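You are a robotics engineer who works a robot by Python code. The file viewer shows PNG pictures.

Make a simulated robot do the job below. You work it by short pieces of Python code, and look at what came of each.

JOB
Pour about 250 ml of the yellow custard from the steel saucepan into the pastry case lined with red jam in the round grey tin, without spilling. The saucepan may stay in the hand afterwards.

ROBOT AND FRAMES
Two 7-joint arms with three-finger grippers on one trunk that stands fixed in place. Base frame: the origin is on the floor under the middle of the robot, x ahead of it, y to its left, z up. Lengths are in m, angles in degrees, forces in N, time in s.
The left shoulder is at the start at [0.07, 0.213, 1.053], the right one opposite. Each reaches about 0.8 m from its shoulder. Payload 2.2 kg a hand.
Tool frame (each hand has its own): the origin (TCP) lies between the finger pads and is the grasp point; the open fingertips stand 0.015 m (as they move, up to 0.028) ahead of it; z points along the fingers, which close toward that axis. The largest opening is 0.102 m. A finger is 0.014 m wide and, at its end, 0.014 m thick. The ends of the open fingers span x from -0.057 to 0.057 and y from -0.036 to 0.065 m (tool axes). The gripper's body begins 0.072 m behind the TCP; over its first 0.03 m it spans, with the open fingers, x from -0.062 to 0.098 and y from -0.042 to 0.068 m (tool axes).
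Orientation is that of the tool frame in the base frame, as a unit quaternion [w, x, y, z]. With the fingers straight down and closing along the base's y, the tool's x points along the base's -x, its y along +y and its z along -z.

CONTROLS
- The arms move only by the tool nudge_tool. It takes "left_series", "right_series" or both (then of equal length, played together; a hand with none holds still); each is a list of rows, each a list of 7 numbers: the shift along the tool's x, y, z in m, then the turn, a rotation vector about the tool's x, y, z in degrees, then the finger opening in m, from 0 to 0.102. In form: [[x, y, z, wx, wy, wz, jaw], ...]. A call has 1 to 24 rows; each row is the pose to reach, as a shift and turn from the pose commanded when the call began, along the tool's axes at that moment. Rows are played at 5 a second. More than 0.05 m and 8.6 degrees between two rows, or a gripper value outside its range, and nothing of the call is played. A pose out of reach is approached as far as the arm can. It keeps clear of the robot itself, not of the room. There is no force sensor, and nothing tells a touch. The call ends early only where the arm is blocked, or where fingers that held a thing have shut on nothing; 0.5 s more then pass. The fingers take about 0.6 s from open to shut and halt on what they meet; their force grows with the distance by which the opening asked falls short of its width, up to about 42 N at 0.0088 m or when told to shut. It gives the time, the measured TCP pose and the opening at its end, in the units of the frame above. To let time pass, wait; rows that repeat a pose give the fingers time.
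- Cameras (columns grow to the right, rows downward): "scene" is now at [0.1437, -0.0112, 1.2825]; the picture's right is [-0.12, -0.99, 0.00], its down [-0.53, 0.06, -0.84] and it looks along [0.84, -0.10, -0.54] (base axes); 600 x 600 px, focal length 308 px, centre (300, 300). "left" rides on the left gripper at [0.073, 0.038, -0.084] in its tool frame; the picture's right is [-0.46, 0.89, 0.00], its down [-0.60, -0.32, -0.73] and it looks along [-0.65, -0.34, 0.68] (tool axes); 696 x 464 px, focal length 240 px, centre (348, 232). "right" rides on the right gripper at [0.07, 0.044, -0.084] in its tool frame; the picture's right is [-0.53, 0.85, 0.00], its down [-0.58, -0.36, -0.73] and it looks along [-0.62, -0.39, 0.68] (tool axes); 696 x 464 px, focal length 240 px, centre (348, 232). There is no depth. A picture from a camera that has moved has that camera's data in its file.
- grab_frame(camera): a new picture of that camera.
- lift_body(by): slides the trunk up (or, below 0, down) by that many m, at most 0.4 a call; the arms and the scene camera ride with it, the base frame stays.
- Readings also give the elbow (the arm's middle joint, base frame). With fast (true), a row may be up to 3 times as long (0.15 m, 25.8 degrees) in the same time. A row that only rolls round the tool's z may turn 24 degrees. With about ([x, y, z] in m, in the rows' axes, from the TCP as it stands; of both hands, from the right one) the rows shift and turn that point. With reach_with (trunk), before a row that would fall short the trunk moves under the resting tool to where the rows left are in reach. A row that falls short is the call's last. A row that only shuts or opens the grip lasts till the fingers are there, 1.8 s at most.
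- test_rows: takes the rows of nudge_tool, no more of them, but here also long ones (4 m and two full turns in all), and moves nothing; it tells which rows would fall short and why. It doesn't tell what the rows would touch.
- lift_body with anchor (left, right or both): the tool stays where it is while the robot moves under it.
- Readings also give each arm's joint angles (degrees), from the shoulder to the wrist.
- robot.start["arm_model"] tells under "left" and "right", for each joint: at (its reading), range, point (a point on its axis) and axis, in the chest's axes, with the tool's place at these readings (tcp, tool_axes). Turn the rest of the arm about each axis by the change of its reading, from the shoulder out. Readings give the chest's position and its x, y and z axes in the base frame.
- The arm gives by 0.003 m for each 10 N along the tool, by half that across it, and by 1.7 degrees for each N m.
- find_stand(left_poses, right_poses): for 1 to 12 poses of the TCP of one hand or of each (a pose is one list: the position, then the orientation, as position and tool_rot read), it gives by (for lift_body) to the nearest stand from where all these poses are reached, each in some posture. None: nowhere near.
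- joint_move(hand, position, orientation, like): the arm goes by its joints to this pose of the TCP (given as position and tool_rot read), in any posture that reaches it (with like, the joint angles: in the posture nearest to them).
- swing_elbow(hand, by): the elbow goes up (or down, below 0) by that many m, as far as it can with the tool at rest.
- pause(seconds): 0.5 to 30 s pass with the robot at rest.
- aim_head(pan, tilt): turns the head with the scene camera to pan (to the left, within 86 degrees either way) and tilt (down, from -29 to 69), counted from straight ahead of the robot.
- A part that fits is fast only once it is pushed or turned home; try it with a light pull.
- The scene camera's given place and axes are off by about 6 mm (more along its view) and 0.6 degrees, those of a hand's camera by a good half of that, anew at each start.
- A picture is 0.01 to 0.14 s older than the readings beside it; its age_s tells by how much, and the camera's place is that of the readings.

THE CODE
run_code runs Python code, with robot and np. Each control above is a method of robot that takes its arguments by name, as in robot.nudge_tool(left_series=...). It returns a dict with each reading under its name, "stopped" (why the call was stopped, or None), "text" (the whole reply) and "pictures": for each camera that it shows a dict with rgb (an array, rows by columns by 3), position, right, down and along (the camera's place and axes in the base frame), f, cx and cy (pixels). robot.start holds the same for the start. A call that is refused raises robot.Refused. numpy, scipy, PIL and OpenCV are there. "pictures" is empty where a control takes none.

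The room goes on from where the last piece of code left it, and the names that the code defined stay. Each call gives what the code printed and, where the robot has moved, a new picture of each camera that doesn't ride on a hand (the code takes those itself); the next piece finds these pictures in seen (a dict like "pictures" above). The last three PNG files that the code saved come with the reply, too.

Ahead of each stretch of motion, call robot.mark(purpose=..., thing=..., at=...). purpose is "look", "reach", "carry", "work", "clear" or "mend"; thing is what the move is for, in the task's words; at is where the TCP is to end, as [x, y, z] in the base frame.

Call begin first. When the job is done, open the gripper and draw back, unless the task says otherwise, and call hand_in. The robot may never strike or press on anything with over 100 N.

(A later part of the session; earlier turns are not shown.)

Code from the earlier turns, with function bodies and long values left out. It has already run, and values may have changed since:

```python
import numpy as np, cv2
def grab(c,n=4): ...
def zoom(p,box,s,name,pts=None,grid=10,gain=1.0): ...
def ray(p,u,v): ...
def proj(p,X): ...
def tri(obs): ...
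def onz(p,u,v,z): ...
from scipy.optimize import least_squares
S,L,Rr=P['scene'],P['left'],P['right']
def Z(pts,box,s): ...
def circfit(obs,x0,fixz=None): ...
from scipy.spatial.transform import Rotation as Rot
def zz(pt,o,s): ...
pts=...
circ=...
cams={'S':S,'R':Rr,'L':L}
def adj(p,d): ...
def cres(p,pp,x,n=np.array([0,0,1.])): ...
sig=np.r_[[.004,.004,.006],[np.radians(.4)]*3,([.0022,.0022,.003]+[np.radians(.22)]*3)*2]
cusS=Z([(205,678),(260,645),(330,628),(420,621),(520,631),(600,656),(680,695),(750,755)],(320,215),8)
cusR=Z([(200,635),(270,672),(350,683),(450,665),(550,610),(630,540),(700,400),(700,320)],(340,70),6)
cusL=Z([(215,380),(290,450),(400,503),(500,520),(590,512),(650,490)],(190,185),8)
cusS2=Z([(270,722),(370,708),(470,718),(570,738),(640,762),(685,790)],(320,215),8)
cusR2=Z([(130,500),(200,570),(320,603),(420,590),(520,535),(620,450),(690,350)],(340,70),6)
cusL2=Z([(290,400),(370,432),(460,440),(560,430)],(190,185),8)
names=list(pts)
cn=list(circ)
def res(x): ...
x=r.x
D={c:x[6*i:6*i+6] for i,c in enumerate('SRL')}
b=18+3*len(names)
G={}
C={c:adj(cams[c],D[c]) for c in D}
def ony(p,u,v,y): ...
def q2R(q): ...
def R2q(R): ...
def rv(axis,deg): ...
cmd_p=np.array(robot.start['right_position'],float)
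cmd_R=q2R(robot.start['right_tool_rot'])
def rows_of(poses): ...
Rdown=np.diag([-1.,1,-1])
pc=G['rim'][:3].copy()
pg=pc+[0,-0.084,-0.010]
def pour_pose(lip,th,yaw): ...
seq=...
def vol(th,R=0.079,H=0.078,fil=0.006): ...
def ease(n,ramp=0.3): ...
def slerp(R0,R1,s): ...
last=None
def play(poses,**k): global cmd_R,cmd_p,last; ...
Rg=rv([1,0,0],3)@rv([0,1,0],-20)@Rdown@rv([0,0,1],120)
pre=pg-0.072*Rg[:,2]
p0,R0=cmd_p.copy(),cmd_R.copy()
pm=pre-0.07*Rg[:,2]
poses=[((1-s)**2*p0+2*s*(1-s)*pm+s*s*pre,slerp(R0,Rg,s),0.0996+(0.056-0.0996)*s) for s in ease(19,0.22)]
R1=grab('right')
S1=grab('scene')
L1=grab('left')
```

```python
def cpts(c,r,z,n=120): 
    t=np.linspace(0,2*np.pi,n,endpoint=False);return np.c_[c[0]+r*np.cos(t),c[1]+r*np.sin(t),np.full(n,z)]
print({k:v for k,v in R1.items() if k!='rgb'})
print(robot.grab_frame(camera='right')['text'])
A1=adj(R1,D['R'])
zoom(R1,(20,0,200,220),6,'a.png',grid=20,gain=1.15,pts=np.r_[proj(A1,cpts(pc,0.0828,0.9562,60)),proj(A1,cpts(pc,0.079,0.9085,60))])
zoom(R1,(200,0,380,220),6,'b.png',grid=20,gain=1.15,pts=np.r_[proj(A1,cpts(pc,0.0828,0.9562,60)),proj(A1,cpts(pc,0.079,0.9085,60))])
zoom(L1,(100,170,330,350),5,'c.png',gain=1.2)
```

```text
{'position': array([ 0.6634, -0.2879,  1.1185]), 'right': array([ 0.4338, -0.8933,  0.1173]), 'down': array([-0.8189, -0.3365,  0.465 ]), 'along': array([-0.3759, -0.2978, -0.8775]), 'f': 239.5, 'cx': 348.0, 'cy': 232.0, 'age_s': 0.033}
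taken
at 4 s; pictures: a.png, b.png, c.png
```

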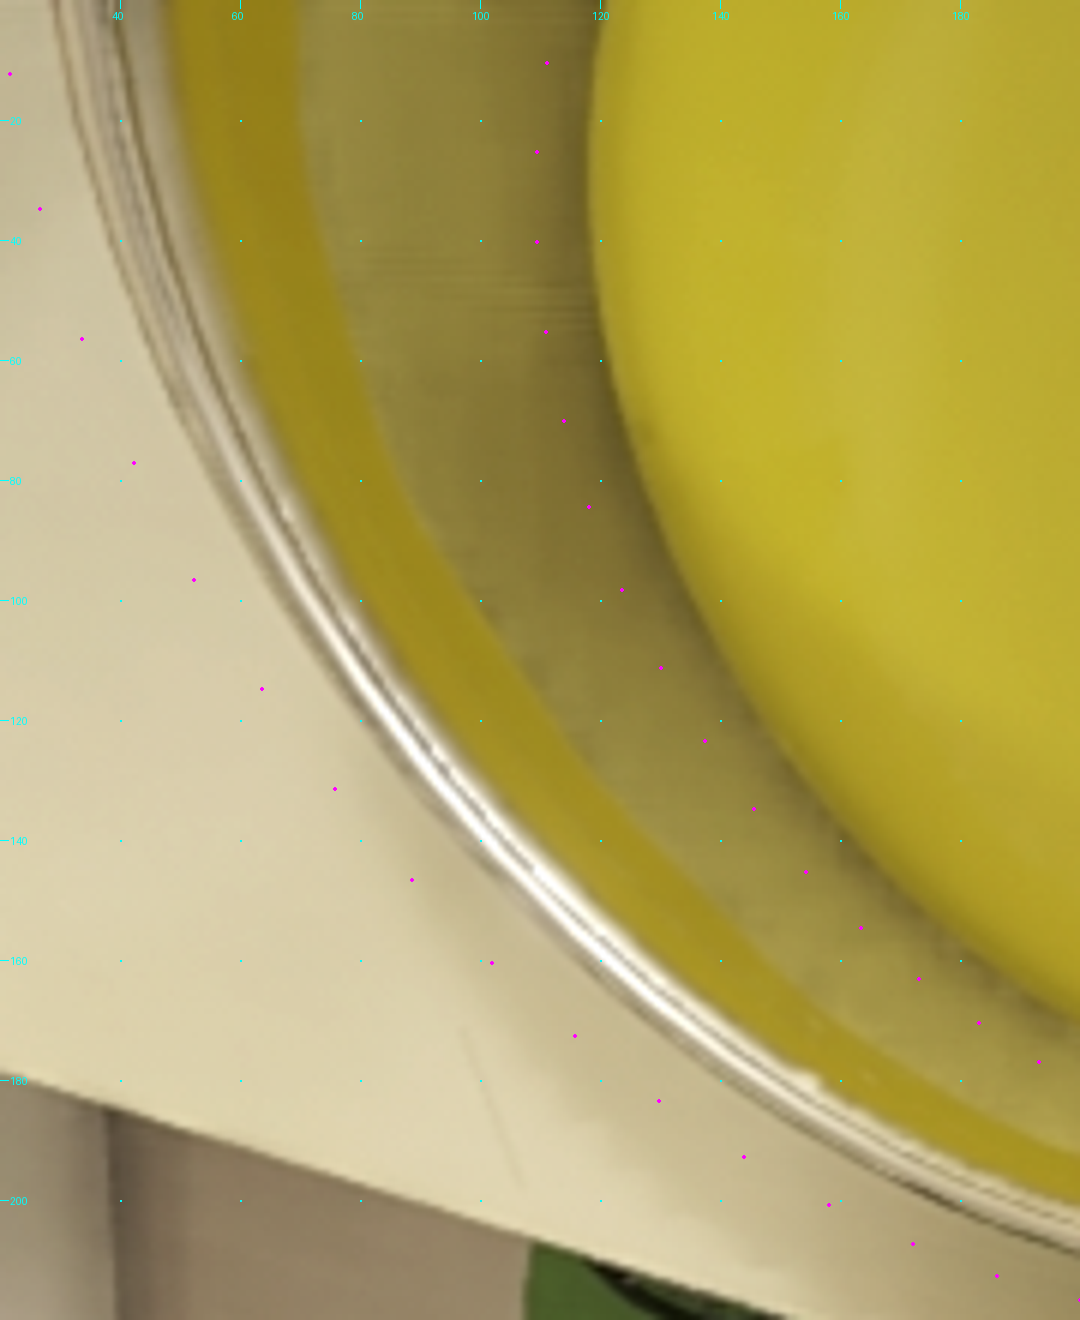

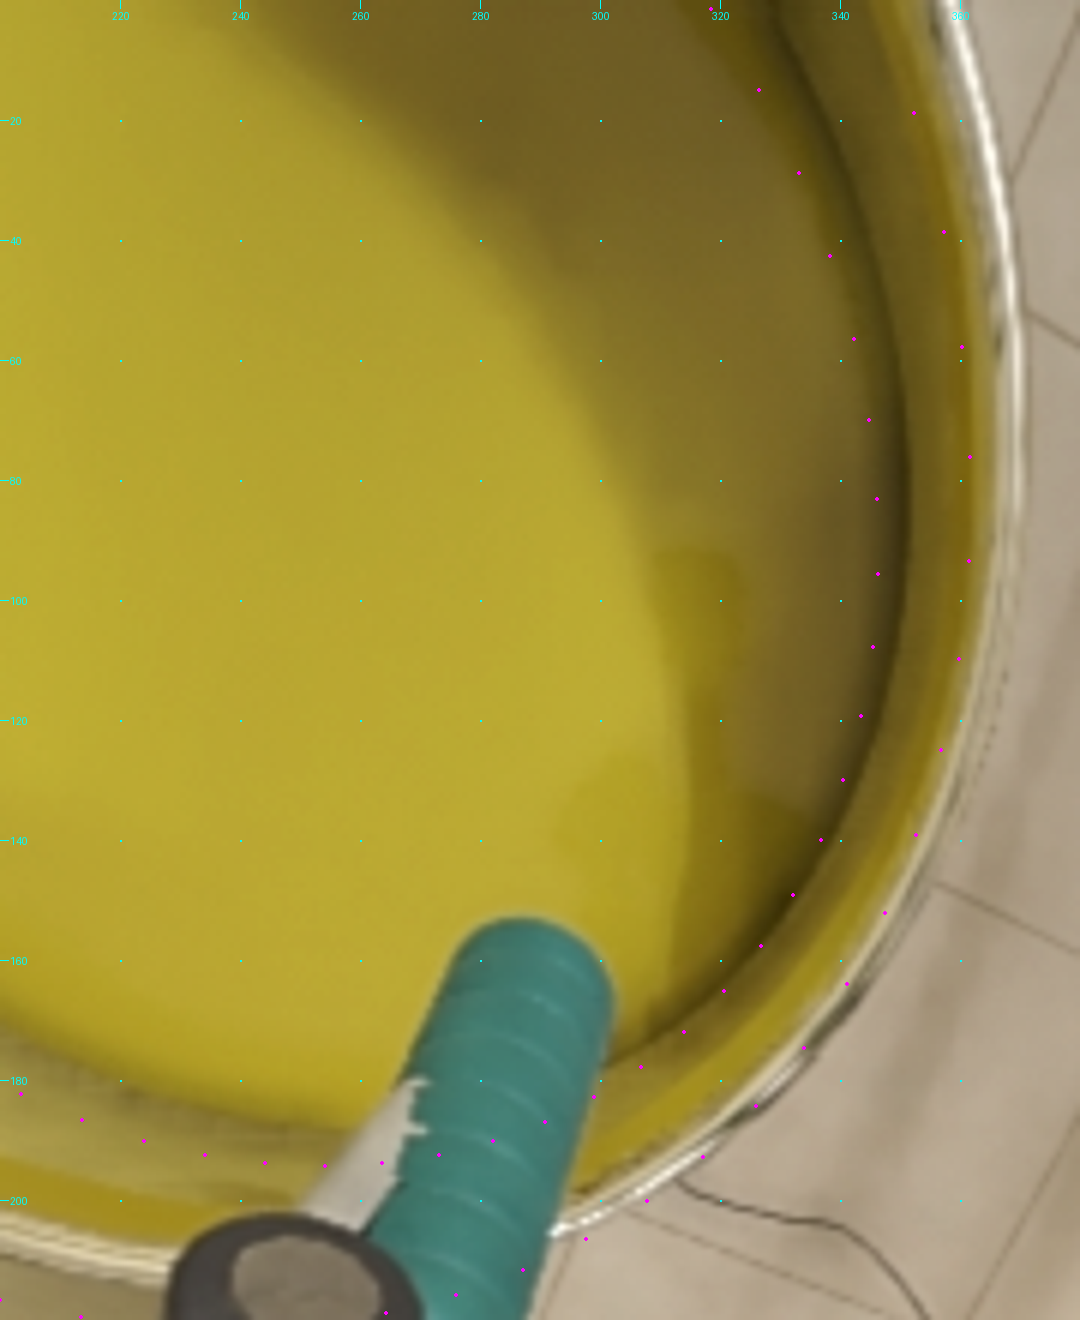

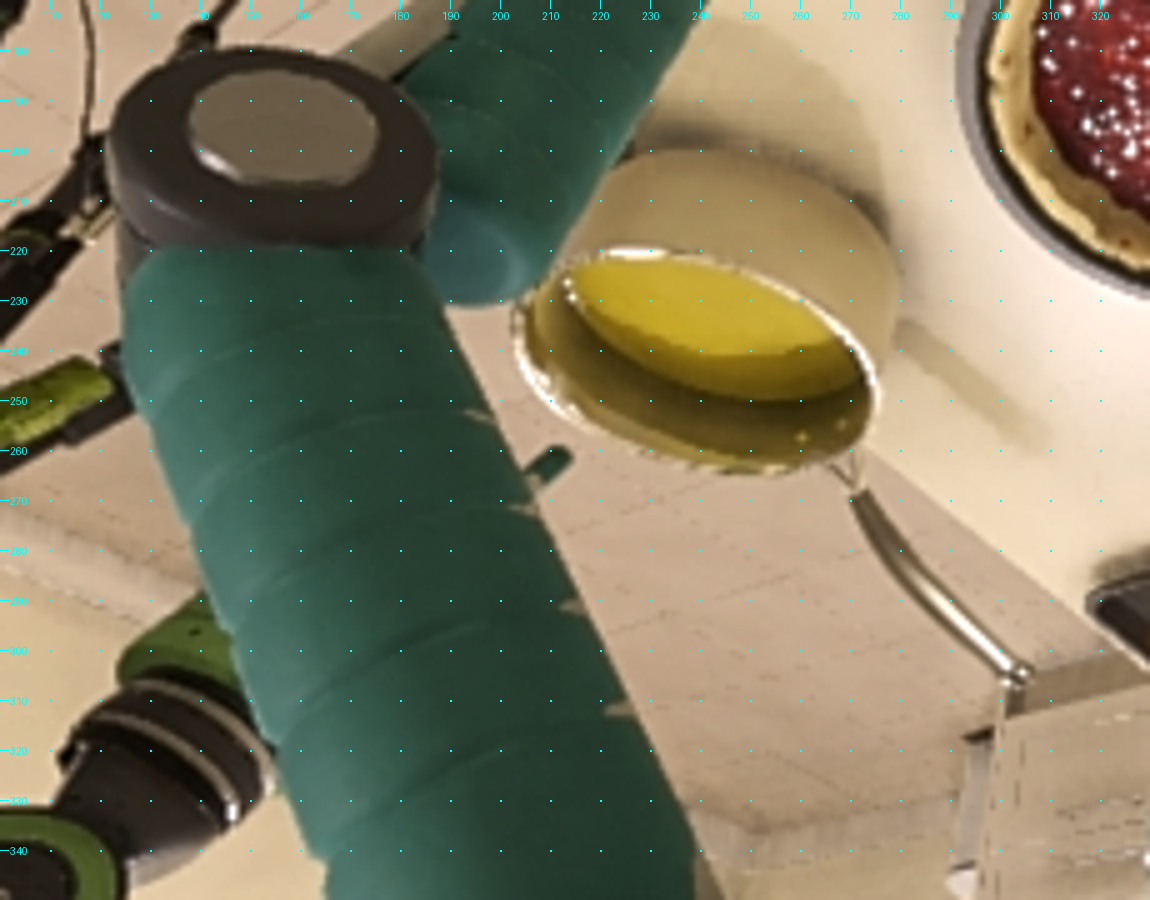

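```python
rimQ=np.r_[Z([(90,30),(125,200),(200,410),(290,585),(380,720),(480,835),(600,945),(720,1045),(850,1130),(1000,1205)],(20,0),6),
 Z([(100,1262),(590,1220),(680,1168),(780,1080),(880,950),(950,800),(1000,620),(1015,450),(1012,290),(985,130),(955,20)],(200,0),6)]
cusQ=np.r_[Z([(598,30),(587,170),(600,320),(645,475),(715,640),(800,780),(900,890),(1040,995)],(20,0),6),
 Z([(130,1085),(300,1130),(650,1040),(750,958),(830,830),(885,670),(908,500),(897,340),(850,170),(785,30)],(200,0),6)]
cams['Q']=R1; cams['T']=S1
circ['rim'][0]['Q']=rimQ; circ['cus'][0]['Q']=cusQ
def camM(p): 
    U,_,Vt=np.linalg.svd(np.c_[p['right'],p['down'],p['along']]);return U@Vt
Rt0=q2R(robot.start['right_tool_rot']);pt0=np.array(robot.start['right_position'])
M_tc=Rt0.T@camM(Rr); p_tc=Rt0.T@(Rr['position']-pt0)
def tool_from_cam(p):
    R=camM(p)@M_tc.T; return p['position']-R@p_tc,R
pt1,Rt1=tool_from_cam(R1);print(pt1,pt1-cmd_p,np.degrees(Rot.from_matrix(Rt1@cmd_R.T).as_rotvec()))
fd=[np.array([np.cos(a),np.sin(a),0]) for a in np.radians([-30,90,210])]
tips=[('R',pt0,Rt0,0.0568,0,[(234,160),(467,152),(353.3,272)]),('S',pt0,Rt0,0.0568,0,Z([(732,1083),(174,1030),(437,963)],(390,20),6)),
('Q',pt1,Rt1,0.0343,1,Z([(578,333),(822,323),(705,476)],(0,0),2)),('T',pt1,Rt1,0.0343,1,Z([(522,633),(623,575),(683,693)],(310,150),5))]
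def res2(x):
    C={c:adj(cams[c],x[6*i:6*i+6]) for c,i in zip('SRLQT',(0,1,2,1,0))}
    o=list(x[:18]/sig)
    for i,n in enumerate(names):
        for c,uv in pts[n].items(): o+=list((proj(C[c],x[18+3*i:21+3*i])[0]-uv)/0.4)
    b=18+3*len(names)
    for i,n in enumerate(cn):
        for c,pp in circ[n][0].items(): o+=list(np.array(cres(C[c],pp,x[b+4*i:b+4*i+4]))/(1.2 if n=='crust' else 1.0 if c=='Q' else 0.5))
    for c,p,R,rr,k,uv in tips:
        for f,a in zip(fd,uv): o+=list((proj(C[c],p+R@(f*(rr+x[-3])+[0,0,x[-2+k]]))[0]-a)/1.0)
    return np.array(o)
r=least_squares(res2,np.r_[x[:18+3*len(names)+4*len(cn)],0,0.008,0.019],x_scale=0.01,loss='soft_l1')
x2=r.x;print(np.sqrt(np.mean(r.fun**2)),np.abs(r.fun).max(),x2[-3:]);print(r.fun[-24:].round(1));D={c:x2[6*i:6*i+6] for i,c in enumerate('SRL')}
sd=np.sqrt(np.diag(np.linalg.inv(r.jac.T@r.jac)))
for c in D: print(c,D[c][:3],np.degrees(D[c][3:]))
for i,n in enumerate(names): print(n,x2[18+3*i:21+3*i],sd[18+3*i:21+3*i])
for i,n in enumerate(cn): G[n]=x2[b+4*i:b+4*i+4];print(n,x2[b+4*i:b+4*i+4],sd[b+4*i:b+4*i+4])
C={c:adj(cams[c],D[k]) for c,k in zip('SRLQT','SRLRS')}
for a in [(52,5),(150,345),(330,680),(880,1170)]:
    X=onz(C['Q'],*zz(a,(20,0),6),G['rim'][2]-0.001);print('outer r',np.linalg.norm(X[:2]-G['rim'][:2]))
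X=onz(C['Q'],*zz((1028,420),(200,0),6),G['rim'][2]-0.001);print('outer r',np.linalg.norm(X[:2]-G['rim'][:2]))
```

```text
[ 0.6234 -0.3204  1.0136] [ 0.0008 -0.0008 -0.0001] [-0.2539 -0.114  -0.1796]
0.7227233244432848 3.4369771204943347 [0.0003 0.0091 0.0211]
[-1.   0.2  1.1  1.1 -0.3 -0.9 -0.1  0.8  0.7  0.6 -0.   1.2 -0.1  0.3
  0.4  1.7 -0.4 -2.  -0.   0.3 -0.2  0.2 -1.  -0. ]
S [-0.0041  0.004   0.0011] [-0.6838  0.0086 -0.1125]
R [-0.0021  0.0005  0.0014] [ 0.0622  0.0465 -0.3568]
L [0.0029 0.0017 0.001 ] [-0.0229 -0.0072  0.008 ]
hole [ 0.9243 -0.2351  0.9894] [0.003  0.0013 0.0025]
neck [ 0.7667 -0.2344  0.9501] [0.0018 0.0009 0.0025]
riv1 [ 0.7316 -0.2196  0.9305] [0.0025 0.001  0.0031]
riv2 [ 0.729  -0.2484  0.9337] [0.0016 0.0009 0.0025]
A [ 0.7078 -0.0289  0.9037] [0.0015 0.0012 0.0025]
B [0.7473 0.0118 0.895 ] [0.0018 0.0014 0.0026]
C [0.7687 0.0535 0.9049] [0.0019 0.0015 0.0026]
D [0.7535 0.1148 0.897 ] [0.0019 0.0018 0.0026]
E [0.7068 0.1623 0.9042] [0.0027 0.0019 0.0032]
bottle [2.8259 0.0655 1.106 ] [0.061  0.0075 0.0058]
bottle2 [2.7695 0.0634 0.9713] [0.0603 0.0074 0.0084]
pun1 [1.3212 0.0532 0.9221] [0.0064 0.0023 0.0031]
pun2 [1.322  0.1641 0.9227] [0.0064 0.0027 0.0031]
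pun3 [1.1843 0.0297 0.9218] [0.005  0.002  0.0029]
pun4 [ 1.1905 -0.0811  0.9186] [0.008  0.0024 0.004 ]
book [1.0637 0.2235 0.9161] [0.0077 0.0027 0.0044]
cfar [ 1.3919 -0.2859  0.8679] [0.0183 0.0035 0.0077]
cnear [ 0.4929 -0.2888  0.8677] [0.0008 0.0009 0.0029]
rim [ 0.6518 -0.2341  0.9499  0.0839] [0.0007 0.0004 0.0021 0.0004]
tin [0.662  0.0659 0.9117 0.1274] [0.0014 0.0015 0.0024 0.0006]
crust [0.6614 0.0652 0.9065 0.1119] [0.0018 0.0016 0.0027 0.0007]
cus [ 0.6514 -0.234   0.9024  0.0794] [0.0007 0.0005 0.0024 0.0005]
bot [ 0.6525 -0.2341  0.8736  0.0818] [0.0014 0.0008 0.0025 0.001 ]
outer r 0.08678142935815618
outer r 0.0867067375075701
outer r 0.0868734511427768
outer r 0.08629281835130802
outer r 0.08504521562602572
at 4 s; pictures: none, as the robot has not moved
```

```python
pc=np.array([0.6517,-0.2341,0.950])
Rg=rv([1,0,0],5)@rv([0,1,0],-20)@Rdown@rv([0,0,1],120)
pg=np.array([0.649,-0.318,0.9395])
p0,R0=cmd_p.copy(),cmd_R.copy()
robot.mark(purpose='reach',thing='steel saucepan',at=[float(v) for v in pg])
play([(p0+(pg-p0)*s,slerp(R0,Rg,s),0.056 if s<0.7 else 0.04) for s in ease(7,0.45)])
R2=grab('right');S2=grab('scene')
print(tool_from_cam(R2)[0])
A=adj(R2,D['R'])
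zoom(R2,(0,0,696,464),2,'a.png',grid=50,gain=1.15,pts=np.r_[proj(A,cpts(pc,0.0839,0.950,90)),proj(A,cpts(pc,0.0794,0.9024,90))])
zoom(S2,(310,170,510,360),5,'b.png',gain=1.3)
```

```text
t: 6.2
left_position: [0.4454, 0.173, 1.2417]
left_tool_rot: [0.0, 0.0, 1.0, -0.001]
left_gripper_width: 0.0997
left_joint angles: [154.6, 11.6, -138.8, 49.1, 152.5, -115.1, 23.3]
left_elbow: [0.2189, 0.2576, 1.3142]
right_position: [0.6506, -0.3204, 0.9393]
right_tool_rot: [0.051, 0.856, 0.485, 0.171]
right_gripper_width: 0.0374
right_joint angles: [114.9, 39.3, -121.7, 60.9, -67.1, 66.1, -43.2]
right_elbow: [0.3004, -0.3855, 1.1413]
right joints allow a turn about the tool's z of: [220.0, -130.0]
trunk travel left (down, up): [-0.59, 0.35]
chest position: [0.0007, 0.0003, 1.0524]
chest axes: [[1.0, 0.0, 0.0002], [0.0, 1.0, 0.0], [-0.0002, 0.0, 1.0]]
head pan, tilt: [-6.8, 32.4]
err [ 0.0016 -0.0024 -0.0002] [-0.1749 -0.0098 -0.0783]
[ 0.6502 -0.3178  0.9402]
at 6 s; pictures: scene, a.png, b.png
```

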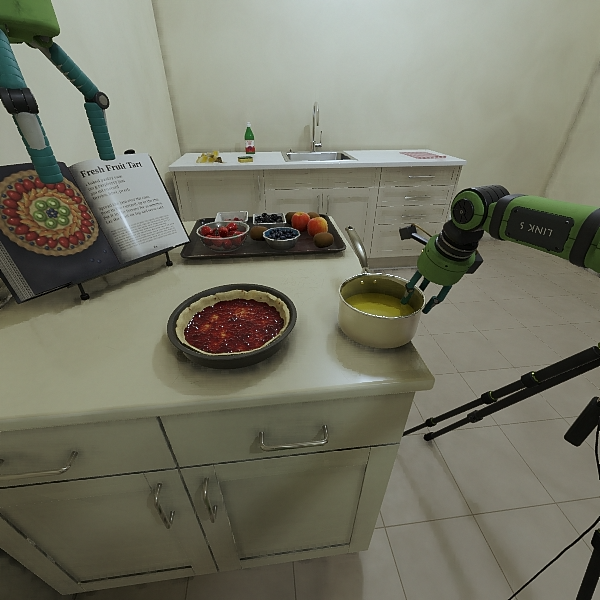

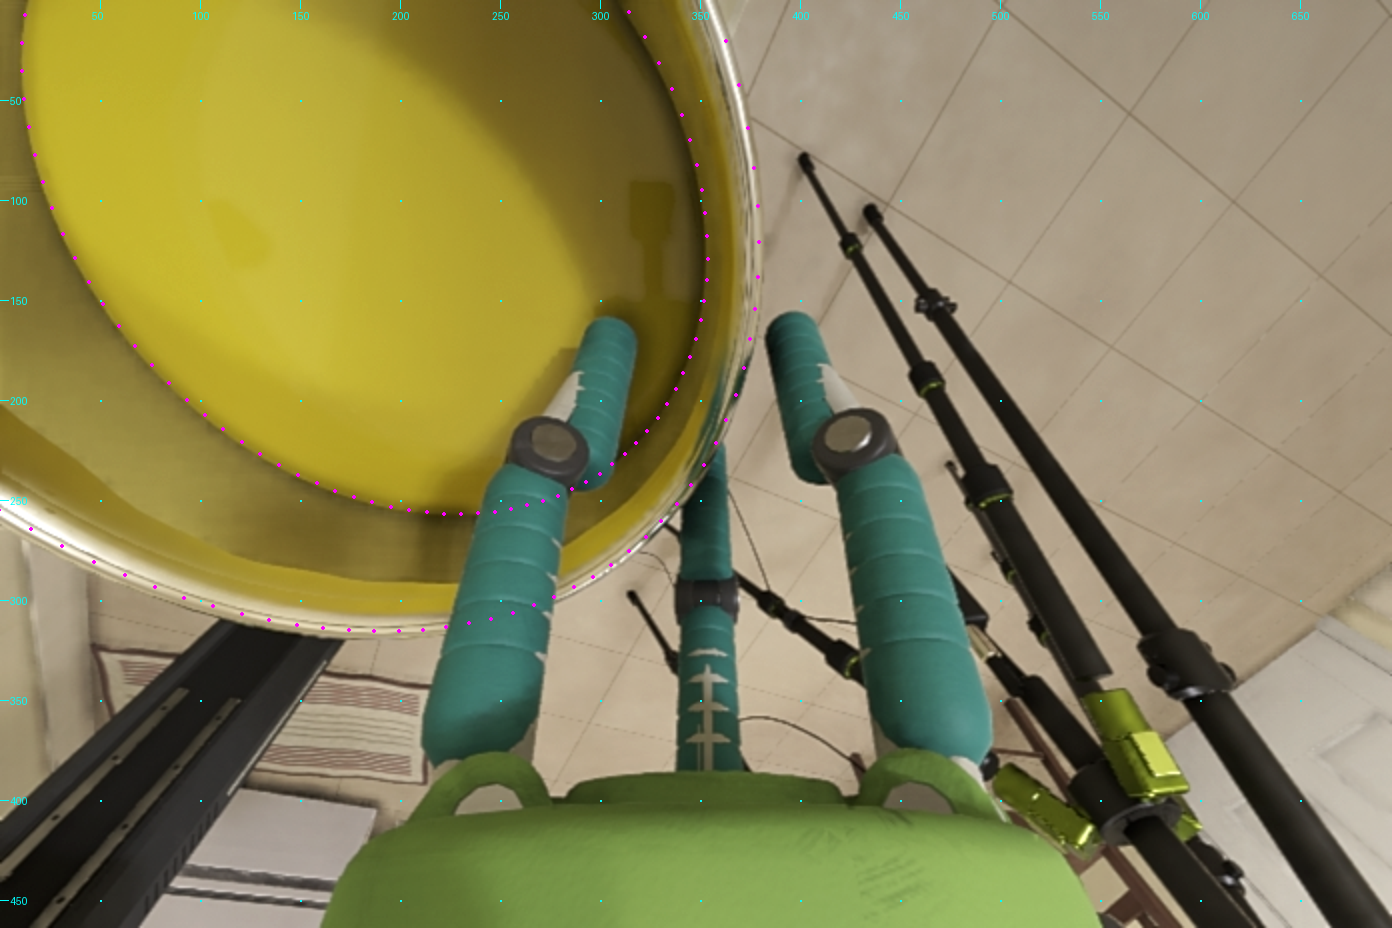

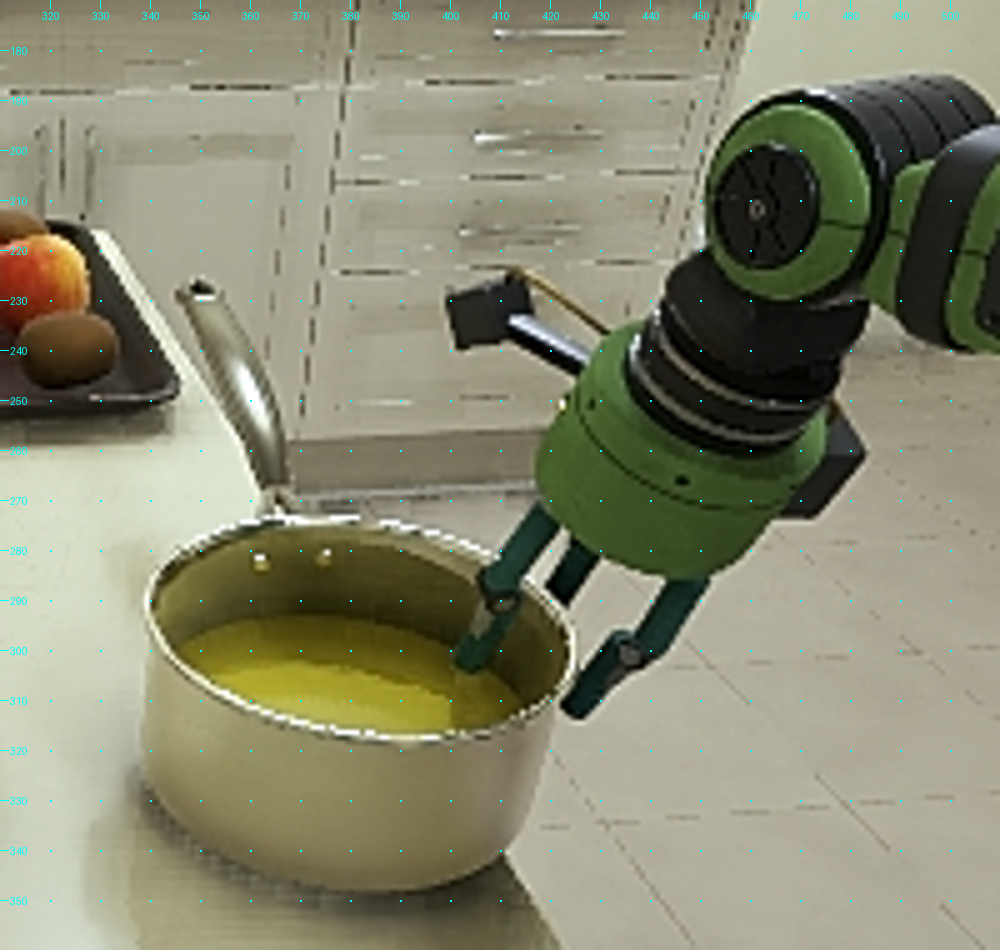

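```python
play([(cmd_p,cmd_R,0.022),(cmd_p,cmd_R,0.0)])
R3=grab('right');S3=grab('scene')
print(tool_from_cam(R3)[0])
A=adj(R3,D['R'])
zoom(R3,(0,0,696,464),2,'a.png',grid=50,gain=1.15,pts=np.r_[proj(A,cpts(pc,0.0839,0.950,90)),proj(A,cpts(pc,0.0794,0.9024,90))])
A=adj(S3,D['S'])
zoom(S3,(310,170,510,360),5,'b.png',gain=1.3,pts=proj(A,cpts(pc,0.0839,0.950,40)))
```

```text
t: 11.7
left_position: [0.4457, 0.1731, 1.2415]
left_tool_rot: [0.0, 0.0, 1.0, -0.001]
left_gripper_width: 0.0997
left_joint angles: [154.6, 11.5, -138.8, 49.1, 152.5, -115.1, 23.3]
left_elbow: [0.2189, 0.2576, 1.3142]
right_position: [0.6504, -0.3204, 0.9388]
right_tool_rot: [0.059, 0.856, 0.488, 0.163]
right_gripper_width: 0.0071
right_joint angles: [115.1, 38.7, -122.1, 60.7, -67.6, 66.7, -43.2]
right_elbow: [0.3044, -0.3821, 1.1447]
right joints allow a turn about the tool's z of: [220.0, -130.0]
trunk travel left (down, up): [-0.59, 0.35]
chest position: [0.0009, 0.0004, 1.0524]
chest axes: [[1.0, 0.0, 0.0], [0.0, 1.0, -0.0001], [0.0, 0.0001, 1.0]]
head pan, tilt: [-6.8, 32.4]
err [ 0.0014 -0.0024 -0.0007] [-1.4628  0.3467  0.0131]
[ 0.6507 -0.3183  0.9388]
at 15 s; pictures: scene, a.png, b.png
```

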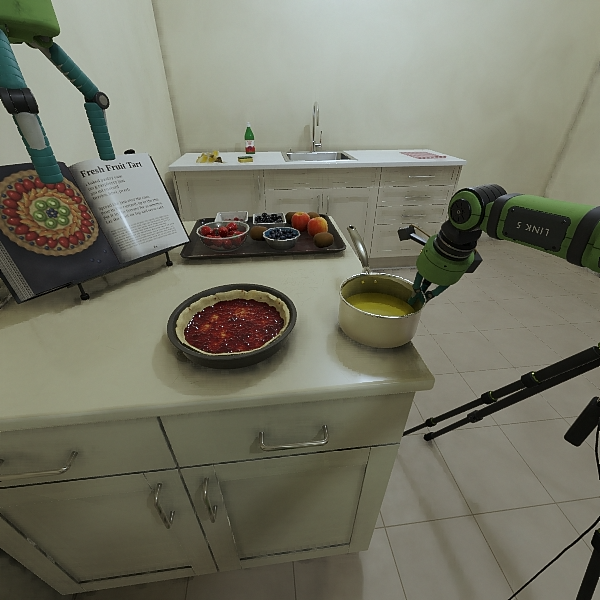

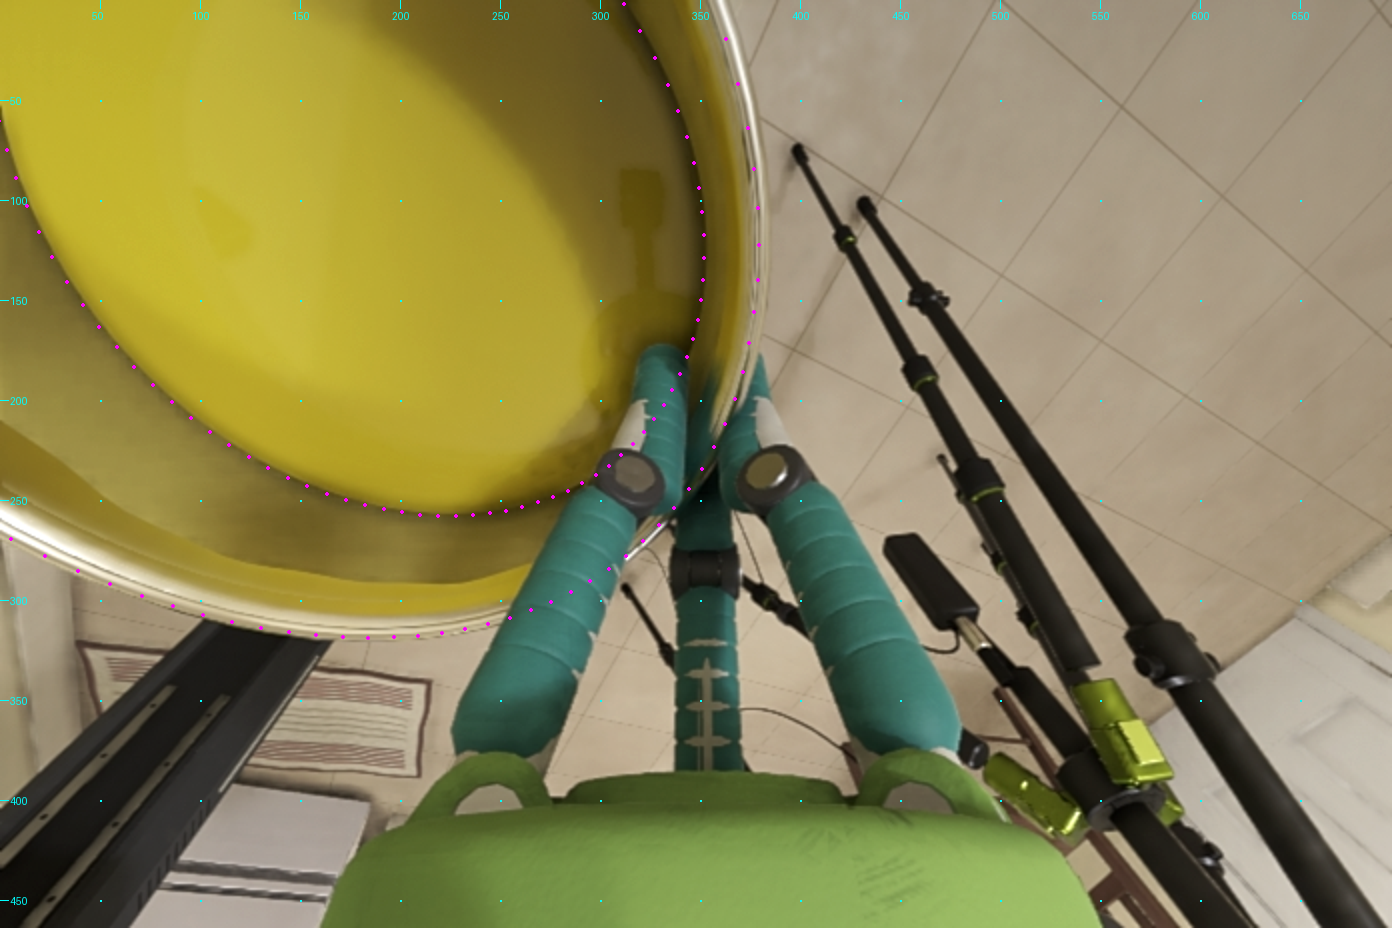

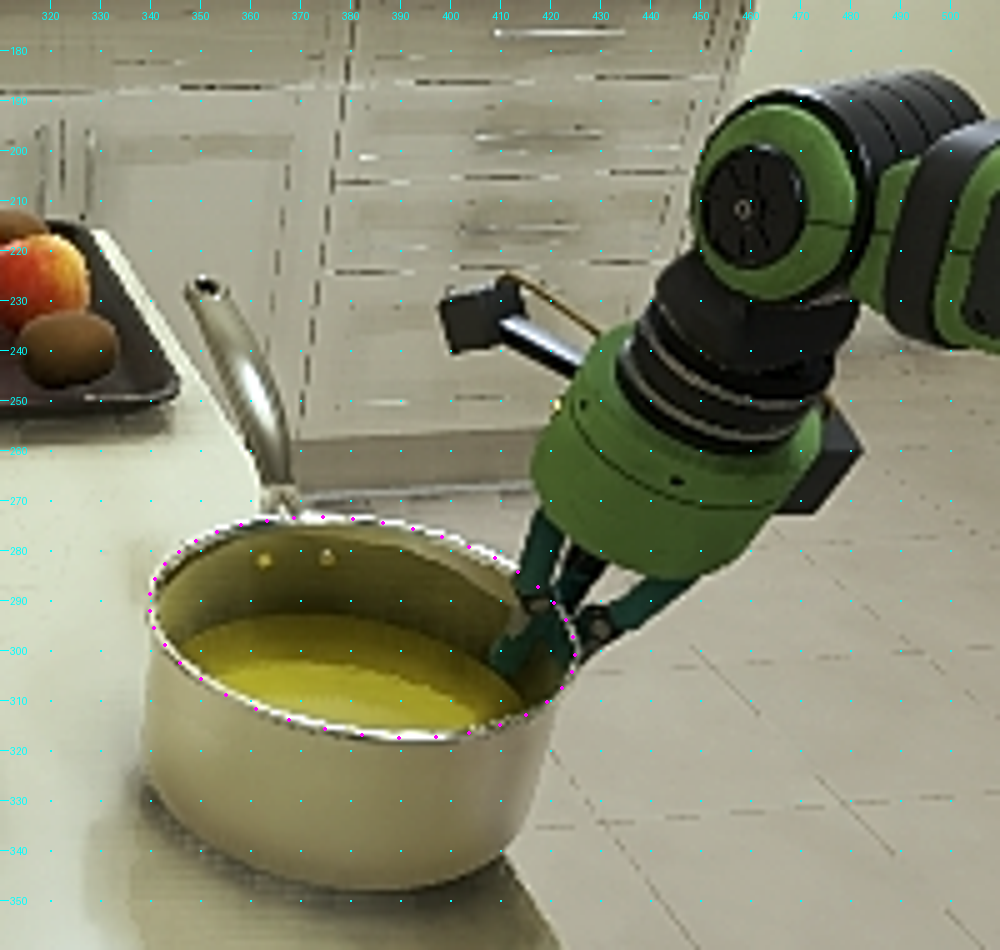

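```python
robot.mark(purpose='carry',thing='steel saucepan',at=[0.649,-0.315,1.035])
p0,R0=cmd_p.copy(),cmd_R.copy()
play([(p0+np.array([0,0.003*s,0.022])*s,R0,0.0) for s in ease(6,0.5)])
R4=grab('right',2);S4=grab('scene',2);L4=grab('left',2)
pt3,Rt3=tool_from_cam(R3);pt4,Rt4=tool_from_cam(R4)
mv=lambda X:(X-pt3)@Rt3@Rt4.T+pt4
A=adj(R4,D['R'])
zoom(R4,(0,0,696,464),2,'a.png',grid=50,gain=1.15,pts=np.r_[proj(A,mv(cpts(pc,0.0839,0.950,90))),proj(A,mv(cpts(pc,0.0794,0.9024,90)))])
A=adj(S4,D['S'])
zoom(S4,(310,170,510,360),5,'b.png',gain=1.3,pts=proj(A,mv(cpts(pc,0.0839,0.950,40))))
zoom(L4,(185,190,320,325),8,'c.png',gain=1.2,pts=proj(adj(L4,D['L']),mv(cpts(pc,0.0839,0.950,40))))
```

```text
t: 16.9
left_position: [0.4473, 0.1726, 1.2415]
left_tool_rot: [-0.001, 0.0, 1.0, 0.0]
left_gripper_width: 0.0997
left_joint angles: [154.6, 11.5, -138.8, 49.0, 152.5, -115.2, 23.3]
left_elbow: [0.2189, 0.2576, 1.3142]
right_position: [0.6507, -0.3159, 0.9573]
right_tool_rot: [0.062, 0.856, 0.488, 0.159]
right_gripper_width: 0.0068
right_joint angles: [116.8, 37.8, -121.6, 60.2, -67.7, 69.0, -42.6]
right_elbow: [0.303, -0.3787, 1.1544]
right joints allow a turn about the tool's z of: [220.0, -130.0]
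trunk travel left (down, up): [-0.59, 0.35]
chest position: [0.0014, -0.0013, 1.0521]
chest axes: [[1.0, 0.0, -0.0016], [0.0, 1.0, 0.0005], [0.0016, -0.0005, 1.0]]
head pan, tilt: [-6.8, 32.4]
err [ 0.0017 -0.0009 -0.0042] [-1.9803  0.5723 -0.0687]
at 19 s; pictures: scene, a.png, b.png, c.png
```

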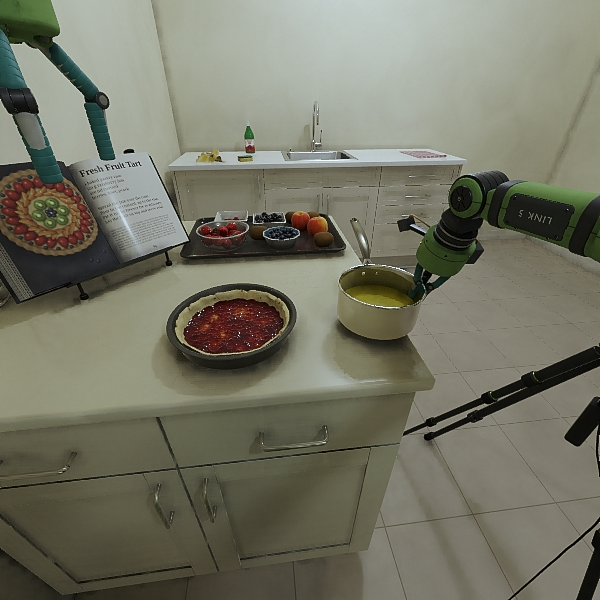

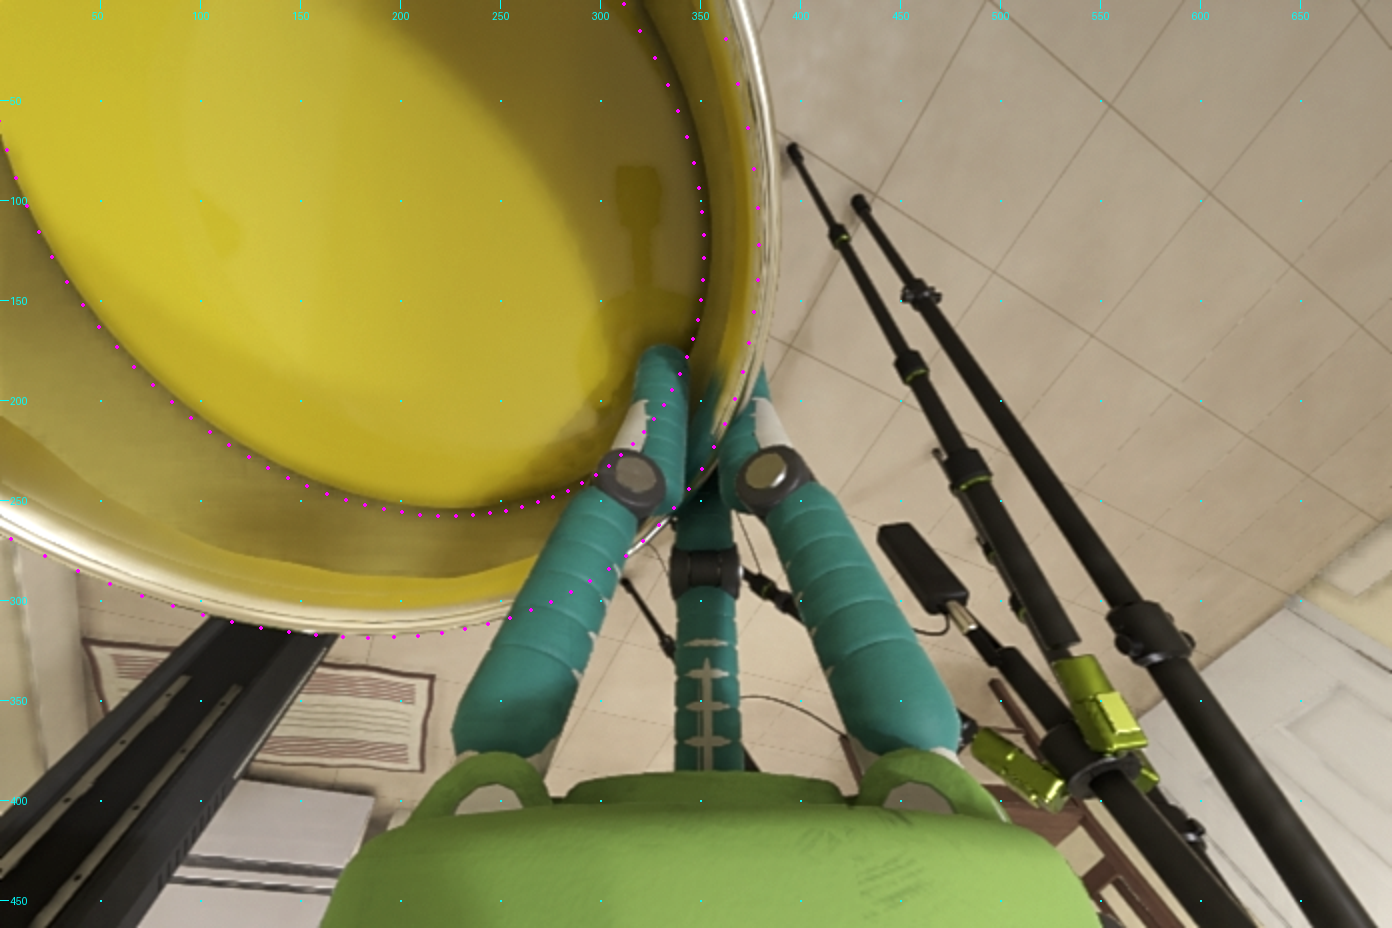

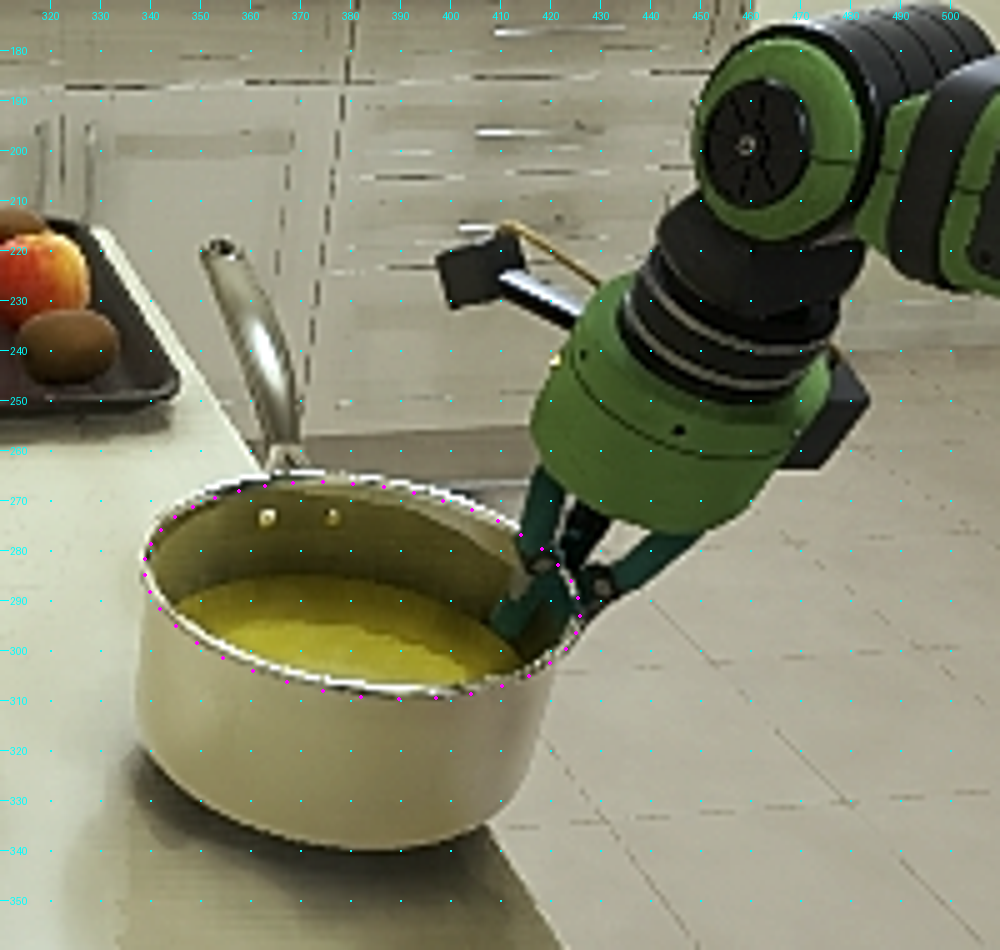

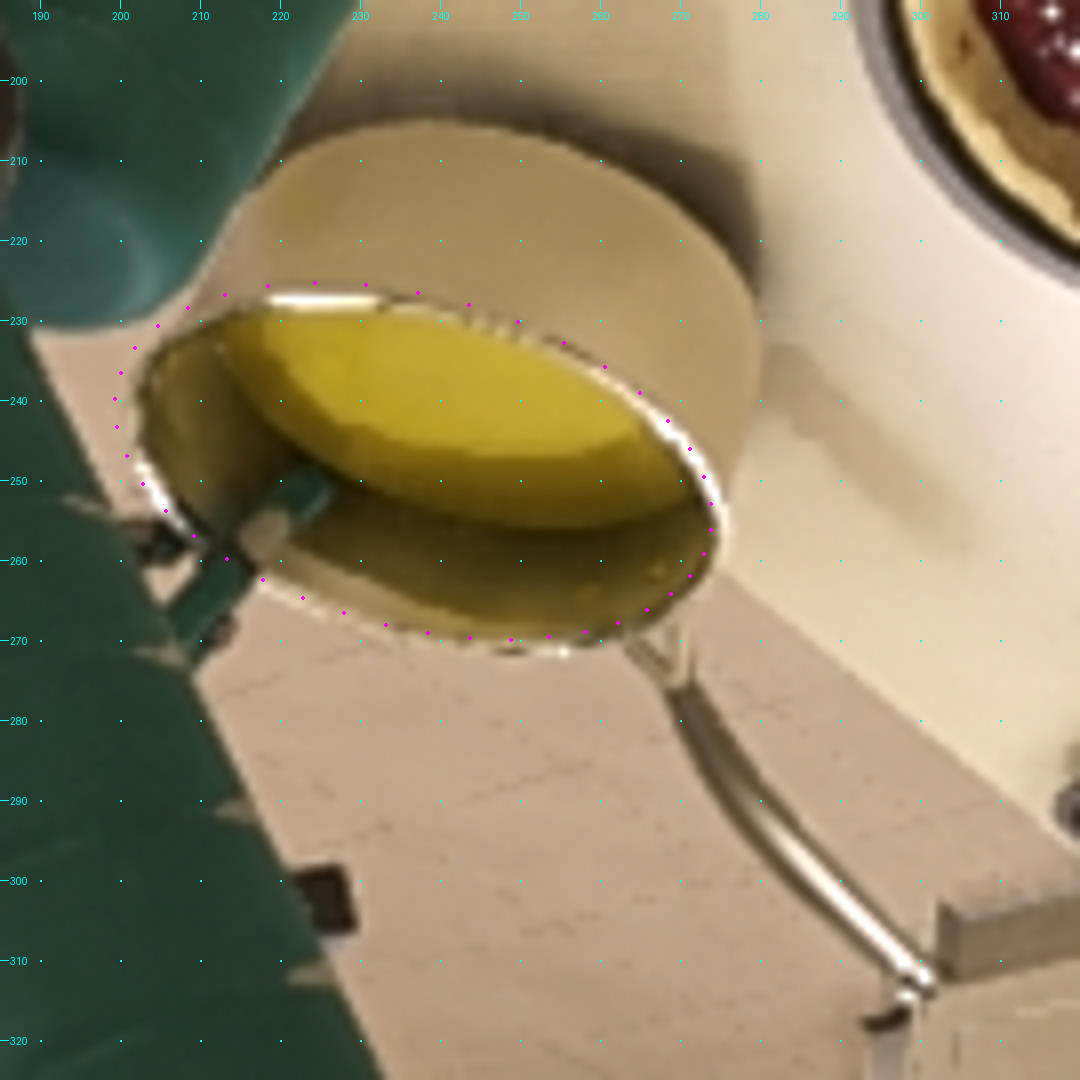

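```python
z0=last['chest position'][2]
r_=robot.lift_body(by=0.07);print(r_['text']);last=r_
cmd_p=cmd_p+[0,0,0.07]
print('err',np.array(r_['right_position'])-cmd_p,np.degrees(Rot.from_matrix(q2R(r_['right_tool_rot'])@cmd_R.T).as_rotvec()))
```

```text
t: 22.9
left_position: [0.4468, 0.1707, 1.3098]
left_tool_rot: [-0.001, 0.0, 1.0, 0.0]
left_gripper_width: 0.0997
left_joint angles: [154.7, 11.5, -139.0, 49.2, 152.6, -115.0, 23.3]
left_elbow: [0.2191, 0.2539, 1.3839]
right_position: [0.6512, -0.3168, 1.0252]
right_tool_rot: [0.062, 0.856, 0.488, 0.159]
right_gripper_width: 0.0068
right_joint angles: [117.5, 37.5, -123.2, 60.2, -66.5, 68.3, -42.9]
right_elbow: [0.3014, -0.3779, 1.2268]
trunk travel left (down, up): [-0.66, 0.28]
chest position: [0.0028, -0.0012, 1.1222]
chest axes: [[1.0, 0.0, -0.0022], [0.0, 1.0, 0.001], [0.0022, -0.001, 1.0]]
head pan, tilt: [-6.8, 32.4]
err [ 0.0022 -0.0018 -0.0063] [-1.9803  0.5723 -0.0687]
at 23 s; pictures: scene
```

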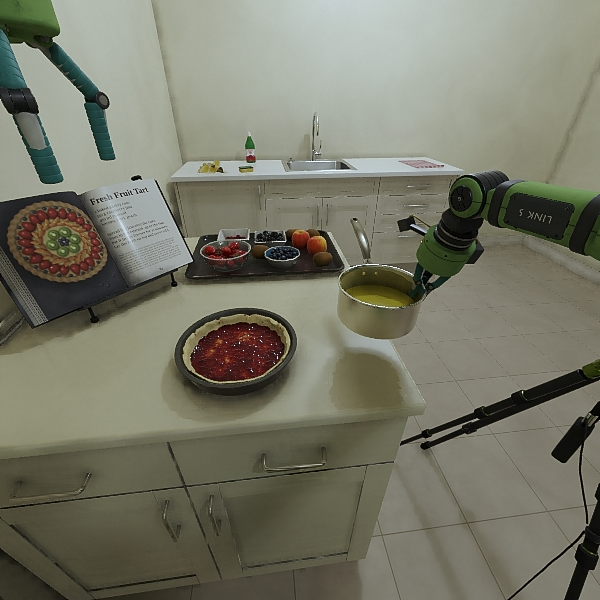

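```python
R5=grab('right',3);S5=grab('scene',3);L5=grab('left',3)
pt5,Rt5=tool_from_cam(R5);print(pt5)
mv=lambda X:(X-pt3)@Rt3@Rt5.T+pt5
zoom(R5,(0,0,420,340),3,'a.png',grid=50,gain=1.15)
zoom(S5,(320,205,445,345),8,'b.png',gain=1.3)
zoom(L5,(185,190,320,325),8,'c.png',gain=1.2)
```

```text
[ 0.6522 -0.315   1.0268]
at 28 s; pictures: a.png, b.png, c.png
```

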